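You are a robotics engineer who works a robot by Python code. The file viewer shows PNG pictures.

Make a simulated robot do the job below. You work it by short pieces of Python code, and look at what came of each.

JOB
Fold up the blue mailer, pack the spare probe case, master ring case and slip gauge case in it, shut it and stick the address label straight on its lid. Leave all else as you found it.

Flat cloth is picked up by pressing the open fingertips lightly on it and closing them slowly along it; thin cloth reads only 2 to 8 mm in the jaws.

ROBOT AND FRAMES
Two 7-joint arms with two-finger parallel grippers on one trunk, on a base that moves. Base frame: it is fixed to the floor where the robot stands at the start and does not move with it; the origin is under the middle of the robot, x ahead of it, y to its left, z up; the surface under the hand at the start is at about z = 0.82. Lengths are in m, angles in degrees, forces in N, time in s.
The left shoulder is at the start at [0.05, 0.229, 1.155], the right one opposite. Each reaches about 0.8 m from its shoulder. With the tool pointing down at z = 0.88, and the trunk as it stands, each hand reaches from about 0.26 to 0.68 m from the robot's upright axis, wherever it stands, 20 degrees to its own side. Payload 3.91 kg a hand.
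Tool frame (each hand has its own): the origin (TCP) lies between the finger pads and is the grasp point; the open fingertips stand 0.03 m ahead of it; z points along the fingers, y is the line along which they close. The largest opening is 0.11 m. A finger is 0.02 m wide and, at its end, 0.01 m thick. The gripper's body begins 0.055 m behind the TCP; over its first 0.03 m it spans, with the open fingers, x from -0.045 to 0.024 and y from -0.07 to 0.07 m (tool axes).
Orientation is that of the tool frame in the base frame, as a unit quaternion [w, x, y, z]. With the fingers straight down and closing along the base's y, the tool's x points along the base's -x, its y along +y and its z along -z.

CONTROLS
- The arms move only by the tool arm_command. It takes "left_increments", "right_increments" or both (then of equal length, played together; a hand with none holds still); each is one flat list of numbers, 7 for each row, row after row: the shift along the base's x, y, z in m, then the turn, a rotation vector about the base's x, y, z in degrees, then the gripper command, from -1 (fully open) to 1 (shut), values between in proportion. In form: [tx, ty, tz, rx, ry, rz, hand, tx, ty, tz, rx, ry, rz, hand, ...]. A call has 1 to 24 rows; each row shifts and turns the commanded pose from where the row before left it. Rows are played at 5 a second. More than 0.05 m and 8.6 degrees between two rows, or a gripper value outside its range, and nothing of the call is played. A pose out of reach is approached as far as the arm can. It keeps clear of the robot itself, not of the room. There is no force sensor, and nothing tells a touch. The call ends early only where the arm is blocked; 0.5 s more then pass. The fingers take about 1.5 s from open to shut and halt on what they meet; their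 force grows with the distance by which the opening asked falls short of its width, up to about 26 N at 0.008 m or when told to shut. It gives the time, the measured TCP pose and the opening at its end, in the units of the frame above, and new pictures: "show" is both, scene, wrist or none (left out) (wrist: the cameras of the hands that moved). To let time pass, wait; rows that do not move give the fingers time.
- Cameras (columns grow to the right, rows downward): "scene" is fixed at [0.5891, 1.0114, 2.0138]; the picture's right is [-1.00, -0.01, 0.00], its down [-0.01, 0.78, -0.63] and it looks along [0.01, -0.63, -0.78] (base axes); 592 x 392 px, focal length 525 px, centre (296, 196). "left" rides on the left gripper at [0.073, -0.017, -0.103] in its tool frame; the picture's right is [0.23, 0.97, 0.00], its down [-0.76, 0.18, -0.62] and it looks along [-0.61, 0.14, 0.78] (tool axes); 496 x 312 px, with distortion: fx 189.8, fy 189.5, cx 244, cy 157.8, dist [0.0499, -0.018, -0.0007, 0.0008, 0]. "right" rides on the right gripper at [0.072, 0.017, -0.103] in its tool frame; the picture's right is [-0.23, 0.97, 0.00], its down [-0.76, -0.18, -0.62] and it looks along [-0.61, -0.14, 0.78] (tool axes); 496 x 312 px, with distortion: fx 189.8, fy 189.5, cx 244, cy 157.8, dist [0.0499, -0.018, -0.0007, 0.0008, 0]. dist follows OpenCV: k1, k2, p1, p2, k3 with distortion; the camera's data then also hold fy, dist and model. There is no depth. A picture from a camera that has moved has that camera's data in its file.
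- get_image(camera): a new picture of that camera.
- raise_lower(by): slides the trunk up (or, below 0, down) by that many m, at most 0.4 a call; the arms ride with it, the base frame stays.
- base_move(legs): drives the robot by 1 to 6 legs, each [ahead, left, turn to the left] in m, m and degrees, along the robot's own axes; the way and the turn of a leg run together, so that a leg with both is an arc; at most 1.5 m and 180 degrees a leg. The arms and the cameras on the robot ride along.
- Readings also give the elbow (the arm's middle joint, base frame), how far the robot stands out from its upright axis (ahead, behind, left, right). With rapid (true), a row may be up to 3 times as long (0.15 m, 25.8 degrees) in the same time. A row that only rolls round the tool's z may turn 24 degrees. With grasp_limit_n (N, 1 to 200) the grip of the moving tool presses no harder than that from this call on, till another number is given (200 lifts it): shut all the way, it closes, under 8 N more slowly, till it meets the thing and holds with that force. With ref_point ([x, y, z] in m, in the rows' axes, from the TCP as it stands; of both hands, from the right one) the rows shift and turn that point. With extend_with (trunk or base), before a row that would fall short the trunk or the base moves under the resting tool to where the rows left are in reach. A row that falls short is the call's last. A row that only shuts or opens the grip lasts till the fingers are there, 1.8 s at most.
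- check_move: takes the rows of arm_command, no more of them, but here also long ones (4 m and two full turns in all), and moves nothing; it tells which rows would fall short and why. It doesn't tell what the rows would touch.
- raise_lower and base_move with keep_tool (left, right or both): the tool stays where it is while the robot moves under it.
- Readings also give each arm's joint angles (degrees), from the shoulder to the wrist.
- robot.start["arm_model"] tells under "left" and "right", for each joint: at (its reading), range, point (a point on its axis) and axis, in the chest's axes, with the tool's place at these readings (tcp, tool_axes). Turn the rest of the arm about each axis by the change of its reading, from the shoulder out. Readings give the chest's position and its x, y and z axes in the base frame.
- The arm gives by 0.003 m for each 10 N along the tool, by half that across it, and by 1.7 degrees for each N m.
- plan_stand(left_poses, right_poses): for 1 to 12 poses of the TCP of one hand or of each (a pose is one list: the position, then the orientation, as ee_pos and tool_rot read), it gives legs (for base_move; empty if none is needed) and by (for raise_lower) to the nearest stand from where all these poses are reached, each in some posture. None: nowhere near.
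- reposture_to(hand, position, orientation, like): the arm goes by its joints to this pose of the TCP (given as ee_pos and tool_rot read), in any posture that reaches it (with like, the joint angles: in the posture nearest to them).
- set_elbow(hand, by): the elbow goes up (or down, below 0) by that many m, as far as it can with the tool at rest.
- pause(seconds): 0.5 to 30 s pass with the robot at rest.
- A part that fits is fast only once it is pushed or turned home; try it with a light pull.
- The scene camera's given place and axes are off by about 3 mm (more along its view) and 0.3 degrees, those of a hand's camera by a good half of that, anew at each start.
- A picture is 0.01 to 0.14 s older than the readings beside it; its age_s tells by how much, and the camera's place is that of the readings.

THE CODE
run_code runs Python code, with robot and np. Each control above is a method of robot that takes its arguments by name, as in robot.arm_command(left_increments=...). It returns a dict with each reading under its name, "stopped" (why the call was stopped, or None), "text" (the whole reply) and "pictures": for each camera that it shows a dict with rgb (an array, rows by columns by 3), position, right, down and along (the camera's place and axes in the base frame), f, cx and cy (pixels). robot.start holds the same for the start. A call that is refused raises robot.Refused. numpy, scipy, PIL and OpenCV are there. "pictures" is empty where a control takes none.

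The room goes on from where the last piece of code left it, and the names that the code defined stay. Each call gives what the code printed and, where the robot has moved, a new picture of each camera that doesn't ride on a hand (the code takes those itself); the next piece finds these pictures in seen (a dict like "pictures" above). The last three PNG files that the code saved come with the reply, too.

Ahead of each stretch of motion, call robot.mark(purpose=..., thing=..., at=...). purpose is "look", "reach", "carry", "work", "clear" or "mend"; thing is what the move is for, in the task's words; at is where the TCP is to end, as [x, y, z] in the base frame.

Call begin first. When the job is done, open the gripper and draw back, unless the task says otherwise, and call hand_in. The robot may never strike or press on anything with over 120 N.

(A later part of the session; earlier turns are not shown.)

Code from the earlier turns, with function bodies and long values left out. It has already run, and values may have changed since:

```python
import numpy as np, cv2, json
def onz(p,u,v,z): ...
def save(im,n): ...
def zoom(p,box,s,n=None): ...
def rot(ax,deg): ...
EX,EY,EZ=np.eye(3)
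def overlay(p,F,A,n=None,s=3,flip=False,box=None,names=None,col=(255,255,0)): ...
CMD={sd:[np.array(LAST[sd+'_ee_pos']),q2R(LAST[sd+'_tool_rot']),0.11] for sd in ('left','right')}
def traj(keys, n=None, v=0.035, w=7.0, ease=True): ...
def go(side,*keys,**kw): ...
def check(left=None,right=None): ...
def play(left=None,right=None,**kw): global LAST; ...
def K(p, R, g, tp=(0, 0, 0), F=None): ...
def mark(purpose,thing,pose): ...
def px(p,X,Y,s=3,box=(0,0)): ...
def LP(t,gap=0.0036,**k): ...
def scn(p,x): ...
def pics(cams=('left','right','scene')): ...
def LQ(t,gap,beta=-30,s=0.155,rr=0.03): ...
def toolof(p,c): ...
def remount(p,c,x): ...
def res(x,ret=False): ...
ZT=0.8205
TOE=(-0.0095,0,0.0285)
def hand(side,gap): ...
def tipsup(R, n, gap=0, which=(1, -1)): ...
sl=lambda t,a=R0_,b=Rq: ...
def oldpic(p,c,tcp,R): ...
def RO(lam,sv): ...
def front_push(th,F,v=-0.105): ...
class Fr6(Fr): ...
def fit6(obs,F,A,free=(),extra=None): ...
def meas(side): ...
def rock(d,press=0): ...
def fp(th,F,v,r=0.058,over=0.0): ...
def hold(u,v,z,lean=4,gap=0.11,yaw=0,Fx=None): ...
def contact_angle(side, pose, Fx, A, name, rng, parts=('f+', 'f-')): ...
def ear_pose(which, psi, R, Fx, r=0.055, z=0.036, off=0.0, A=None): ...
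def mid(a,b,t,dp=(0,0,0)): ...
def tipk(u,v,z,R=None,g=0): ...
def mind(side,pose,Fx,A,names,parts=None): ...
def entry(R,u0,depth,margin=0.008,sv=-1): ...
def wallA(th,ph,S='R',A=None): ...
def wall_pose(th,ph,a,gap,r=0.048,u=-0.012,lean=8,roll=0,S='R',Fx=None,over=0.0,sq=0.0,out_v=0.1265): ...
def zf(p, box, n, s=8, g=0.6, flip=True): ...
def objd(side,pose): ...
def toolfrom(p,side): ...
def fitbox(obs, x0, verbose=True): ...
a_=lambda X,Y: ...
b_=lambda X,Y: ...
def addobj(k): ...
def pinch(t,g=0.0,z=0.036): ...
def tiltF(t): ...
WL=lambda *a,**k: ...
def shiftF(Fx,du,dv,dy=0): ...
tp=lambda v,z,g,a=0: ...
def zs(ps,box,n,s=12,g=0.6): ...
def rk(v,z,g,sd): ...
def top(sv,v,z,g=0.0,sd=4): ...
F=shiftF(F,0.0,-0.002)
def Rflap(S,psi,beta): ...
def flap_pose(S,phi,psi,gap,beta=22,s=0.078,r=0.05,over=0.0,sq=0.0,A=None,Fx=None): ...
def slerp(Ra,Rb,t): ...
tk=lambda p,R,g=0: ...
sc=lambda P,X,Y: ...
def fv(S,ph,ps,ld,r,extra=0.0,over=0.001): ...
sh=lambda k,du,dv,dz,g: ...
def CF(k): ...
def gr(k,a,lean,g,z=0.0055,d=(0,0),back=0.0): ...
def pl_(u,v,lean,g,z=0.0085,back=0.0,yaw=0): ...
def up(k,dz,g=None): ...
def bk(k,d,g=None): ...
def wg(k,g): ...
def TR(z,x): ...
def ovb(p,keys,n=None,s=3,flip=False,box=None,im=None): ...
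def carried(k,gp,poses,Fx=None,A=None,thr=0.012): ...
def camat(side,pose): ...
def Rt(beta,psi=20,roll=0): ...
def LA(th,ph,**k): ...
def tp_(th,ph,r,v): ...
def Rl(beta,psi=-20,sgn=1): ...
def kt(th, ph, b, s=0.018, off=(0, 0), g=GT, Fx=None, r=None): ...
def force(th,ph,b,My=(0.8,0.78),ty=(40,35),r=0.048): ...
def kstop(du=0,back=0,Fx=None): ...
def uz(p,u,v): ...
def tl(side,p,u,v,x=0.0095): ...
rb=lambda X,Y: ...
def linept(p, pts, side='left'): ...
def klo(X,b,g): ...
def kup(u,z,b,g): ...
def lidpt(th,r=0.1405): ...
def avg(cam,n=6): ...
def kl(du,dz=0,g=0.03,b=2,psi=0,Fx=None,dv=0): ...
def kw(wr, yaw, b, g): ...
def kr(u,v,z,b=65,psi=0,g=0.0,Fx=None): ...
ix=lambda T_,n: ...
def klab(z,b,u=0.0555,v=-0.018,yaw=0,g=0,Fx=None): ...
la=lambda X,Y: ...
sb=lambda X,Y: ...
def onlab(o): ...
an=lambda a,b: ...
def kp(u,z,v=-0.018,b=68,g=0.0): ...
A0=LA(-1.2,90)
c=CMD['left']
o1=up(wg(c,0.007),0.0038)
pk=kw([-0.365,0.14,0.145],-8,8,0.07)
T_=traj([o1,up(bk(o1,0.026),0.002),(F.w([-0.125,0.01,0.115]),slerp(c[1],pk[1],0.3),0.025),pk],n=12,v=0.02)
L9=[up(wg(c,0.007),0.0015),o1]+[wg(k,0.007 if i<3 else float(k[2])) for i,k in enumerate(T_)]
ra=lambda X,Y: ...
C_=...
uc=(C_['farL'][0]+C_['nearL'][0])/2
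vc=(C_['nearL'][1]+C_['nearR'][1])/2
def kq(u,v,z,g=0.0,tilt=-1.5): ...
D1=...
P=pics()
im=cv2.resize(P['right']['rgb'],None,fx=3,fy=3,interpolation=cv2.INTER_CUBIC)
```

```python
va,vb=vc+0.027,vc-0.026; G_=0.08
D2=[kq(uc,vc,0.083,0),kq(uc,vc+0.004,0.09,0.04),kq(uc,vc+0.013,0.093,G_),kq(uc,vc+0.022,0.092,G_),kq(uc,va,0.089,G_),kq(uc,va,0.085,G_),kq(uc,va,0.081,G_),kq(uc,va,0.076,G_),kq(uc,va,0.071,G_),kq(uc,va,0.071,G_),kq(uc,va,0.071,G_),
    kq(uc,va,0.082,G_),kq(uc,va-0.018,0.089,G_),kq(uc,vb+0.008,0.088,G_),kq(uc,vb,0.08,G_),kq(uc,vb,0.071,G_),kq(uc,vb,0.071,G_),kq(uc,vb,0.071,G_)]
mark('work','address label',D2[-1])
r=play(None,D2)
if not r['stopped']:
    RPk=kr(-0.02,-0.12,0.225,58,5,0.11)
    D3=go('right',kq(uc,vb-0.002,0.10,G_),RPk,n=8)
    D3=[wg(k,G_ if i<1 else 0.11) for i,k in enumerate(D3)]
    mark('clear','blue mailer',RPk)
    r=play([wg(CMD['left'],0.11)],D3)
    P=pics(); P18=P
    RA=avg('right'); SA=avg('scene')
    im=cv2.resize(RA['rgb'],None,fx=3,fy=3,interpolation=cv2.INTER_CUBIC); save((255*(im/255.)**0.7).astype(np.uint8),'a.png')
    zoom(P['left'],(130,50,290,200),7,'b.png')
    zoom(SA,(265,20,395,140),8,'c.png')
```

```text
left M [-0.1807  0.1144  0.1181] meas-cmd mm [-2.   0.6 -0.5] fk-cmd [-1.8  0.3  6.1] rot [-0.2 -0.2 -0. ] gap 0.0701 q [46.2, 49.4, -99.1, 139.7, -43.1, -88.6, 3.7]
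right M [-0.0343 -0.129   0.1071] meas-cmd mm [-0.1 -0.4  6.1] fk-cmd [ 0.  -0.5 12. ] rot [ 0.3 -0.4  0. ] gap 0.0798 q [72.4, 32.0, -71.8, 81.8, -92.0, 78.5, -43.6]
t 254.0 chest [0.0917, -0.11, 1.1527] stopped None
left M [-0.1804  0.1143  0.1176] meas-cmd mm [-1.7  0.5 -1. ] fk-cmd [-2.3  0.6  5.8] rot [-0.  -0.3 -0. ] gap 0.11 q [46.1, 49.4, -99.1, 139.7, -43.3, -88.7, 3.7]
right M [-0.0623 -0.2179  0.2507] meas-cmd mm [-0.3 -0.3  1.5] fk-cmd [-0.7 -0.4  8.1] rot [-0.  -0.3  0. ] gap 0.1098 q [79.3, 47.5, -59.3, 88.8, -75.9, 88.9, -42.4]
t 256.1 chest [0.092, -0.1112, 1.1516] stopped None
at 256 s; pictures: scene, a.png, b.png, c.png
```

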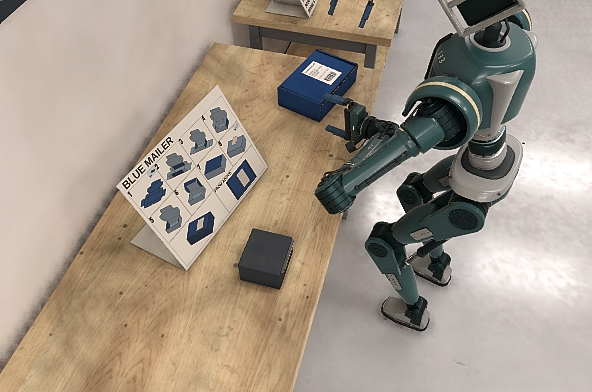

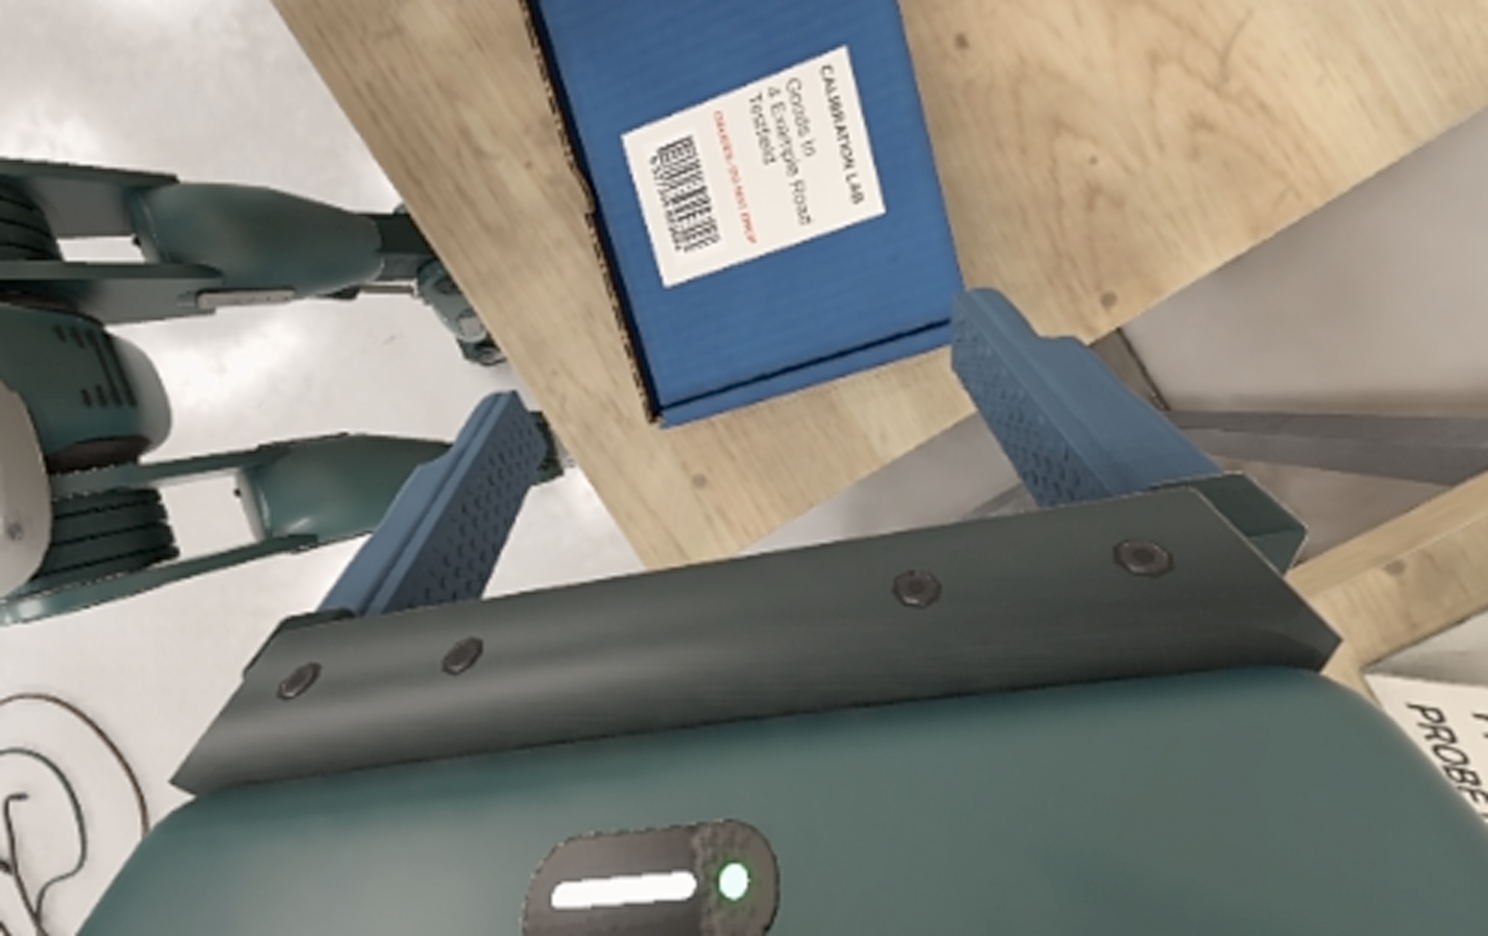

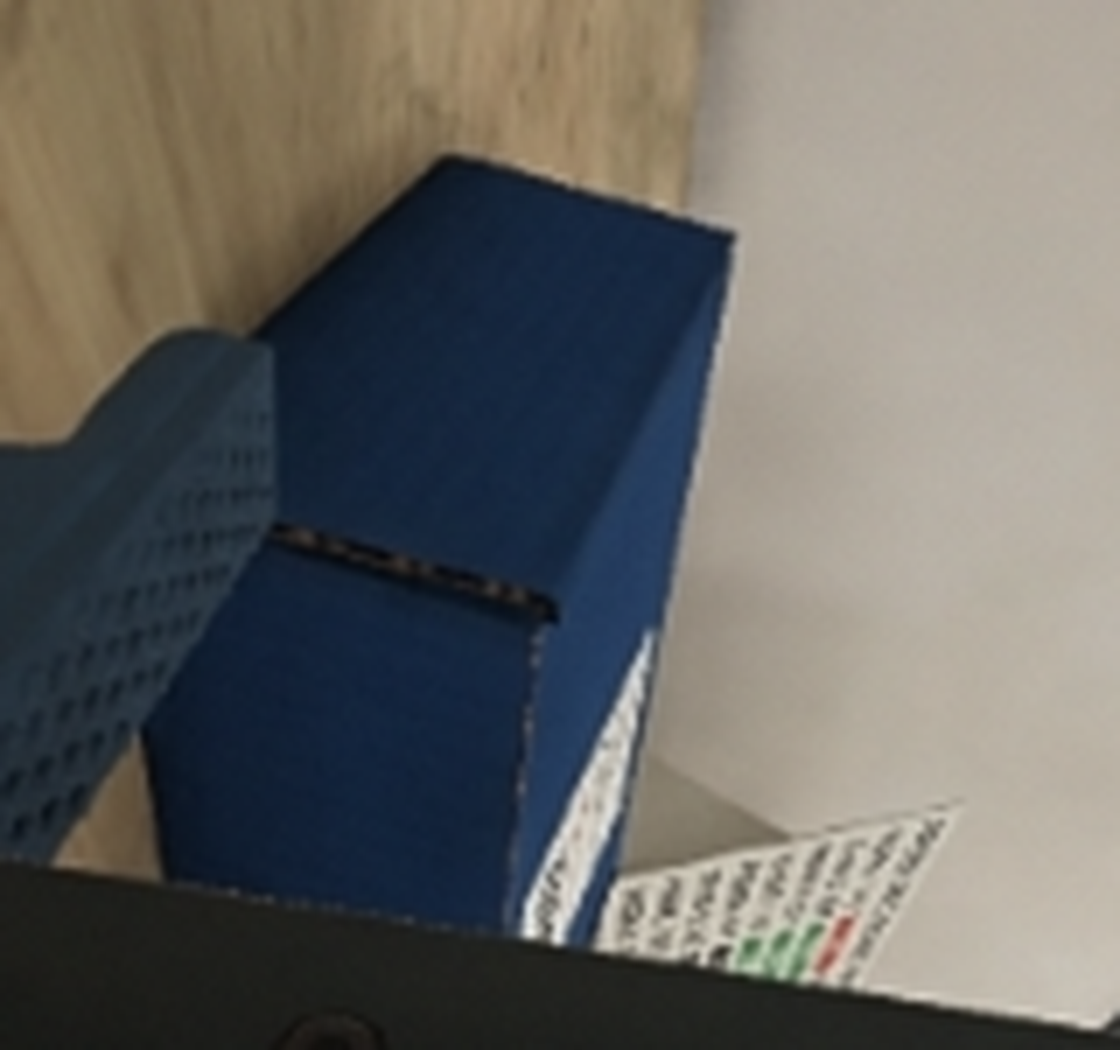

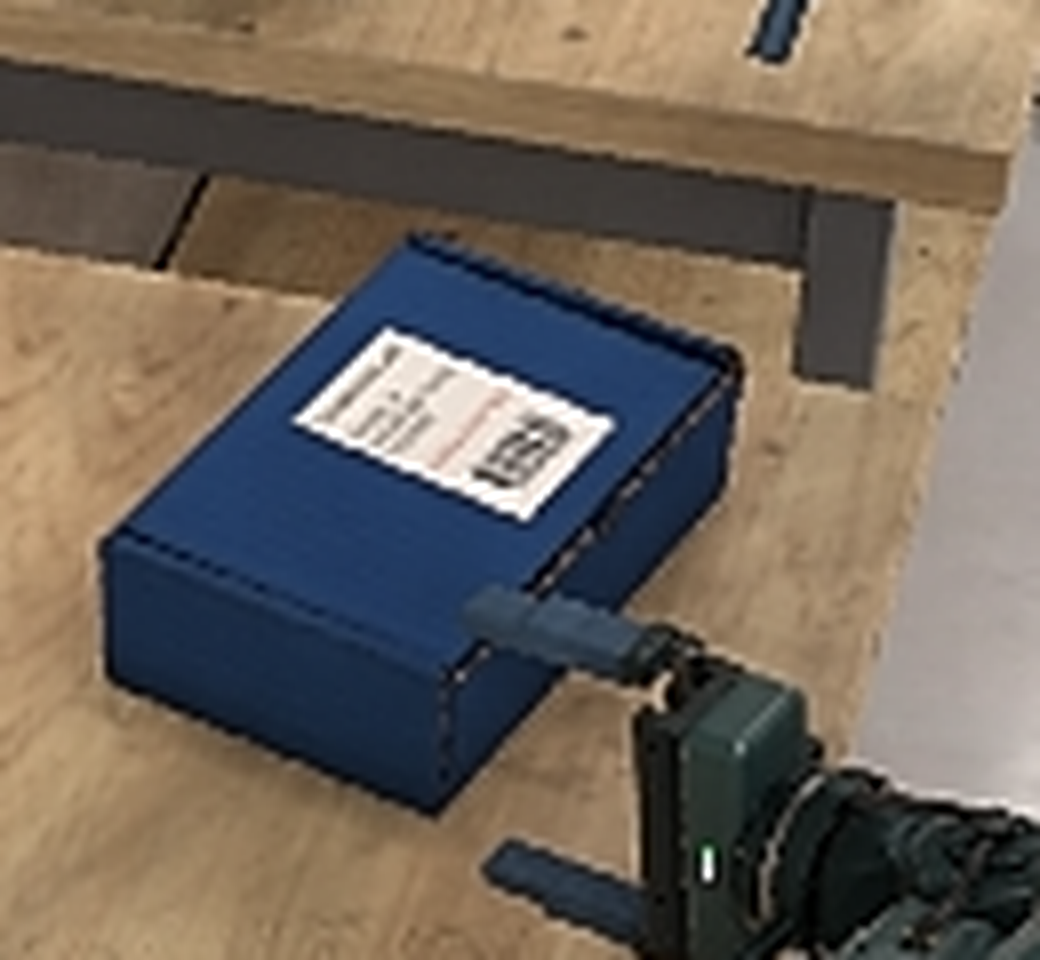

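```python
ra=lambda X,Y:px(RA,X,Y)
C_={k:F.l(onz(*ra(*v[:2]),ZT+v[2])) for k,v in dict(farL=(846,45,0.0772),farR=(885,212,0.0772),nearL=(620,135,0.0745),nearR=(667,287,0.0745),b1=(897,0,0.0775),b2=(962,285,0.0775),s1=(663,408,0.074),s2=(948,320,0.0772)).items()}
print({k:v.round(4).tolist() for k,v in C_.items()})
print('label long',an(C_['farL'],C_['nearL']),an(C_['farR'],C_['nearR']),'short',an(C_['farL'],C_['farR'])-90,an(C_['nearL'],C_['nearR'])-90,'lid back',an(C_['b1'],C_['b2'])-90,'lid side',an(C_['s2'],C_['s1']))
for sd in ('left','right'): print(sd,mind(sd,meas(sd),F,A0,['lid','front','sL','sR','table']).round(3),objd(sd,meas(sd)))
s0=robot.start['pictures']['scene']['rgb']
save(np.hstack([cv2.resize(a[:, :420],None,fx=2,fy=2,interpolation=cv2.INTER_CUBIC) for a in (s0,SA['rgb'])]),'a.png')
d=np.abs(s0.astype(int)-SA['rgb']).max(2); save(cv2.resize(np.clip(d*3,0,255).astype(np.uint8),None,fx=2,fy=2),'b.png')
```

```text
{'farL': [0.058, 0.0234, 0.0772], 'farR': [0.0575, -0.0535, 0.0772], 'nearL': [-0.0571, 0.0237, 0.0745], 'nearR': [-0.0556, -0.0535, 0.0745], 'b1': [0.084, 0.0331, 0.0775], 'b2': [0.0836, -0.0976, 0.0775], 's1': [-0.0761, -0.1125, 0.074], 's2': [0.0739, -0.1116, 0.0772]}
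label long -0.18 -0.01 short -0.35999999999999943 1.0999999999999943 lid back -0.15000000000000568 lid side 0.35
left [0.089 0.076 0.077 0.307 0.049] {'board': 0.215, 'board2': 0.691, 'disp': 0.31, 'blackin': 0.12, 'brownin': 0.193, 'redin': 0.22}
right [0.146 0.143 0.277 0.143 0.221] {'board': 0.512, 'board2': 0.378, 'disp': 0.758, 'blackin': 0.253, 'brownin': 0.212, 'redin': 0.216}
at 256 s; pictures: a.png, b.png
```

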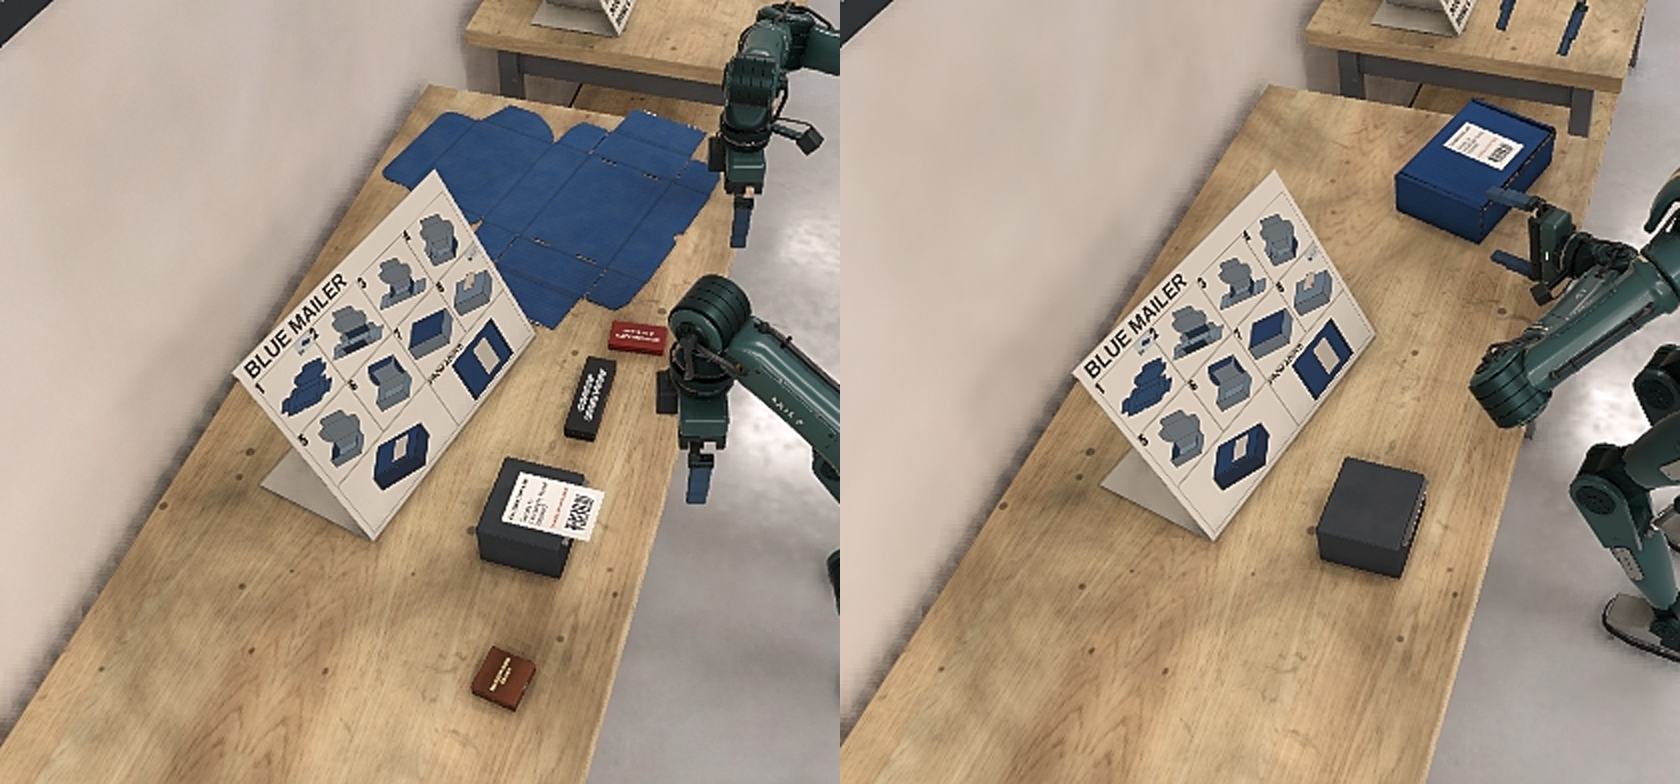

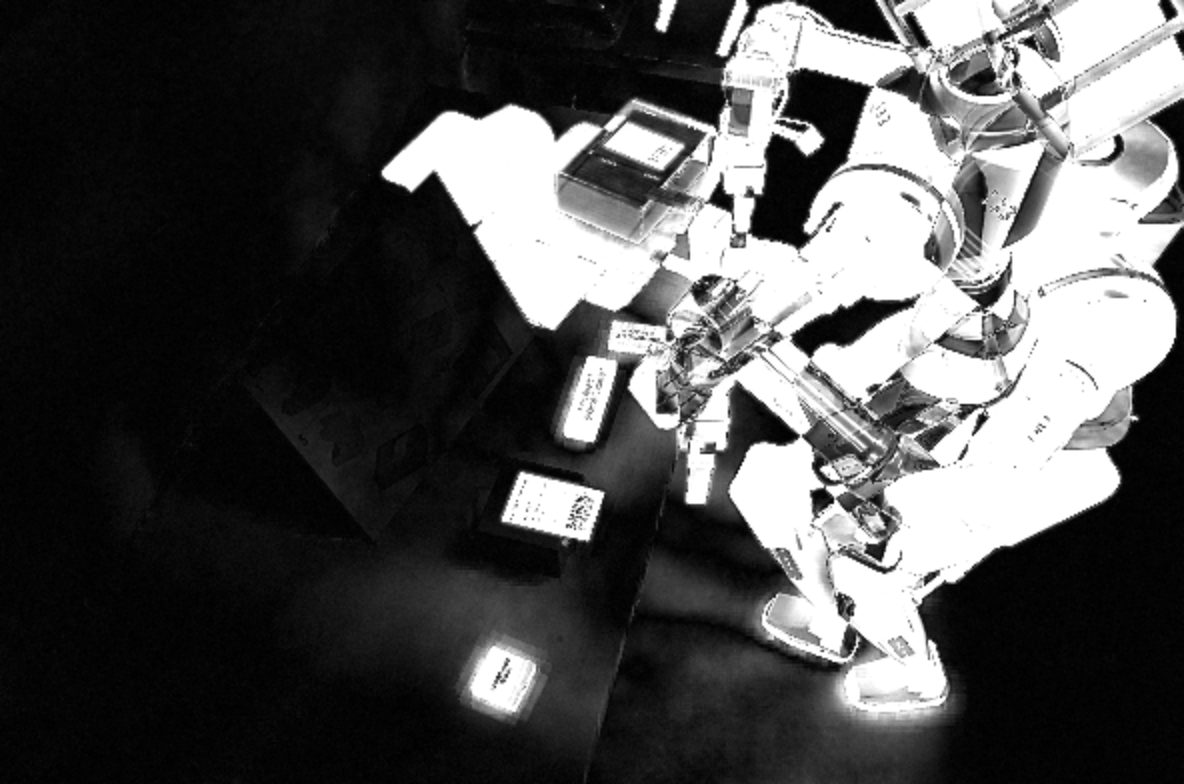

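Request:
hand_in()

```text
Handed in.
```

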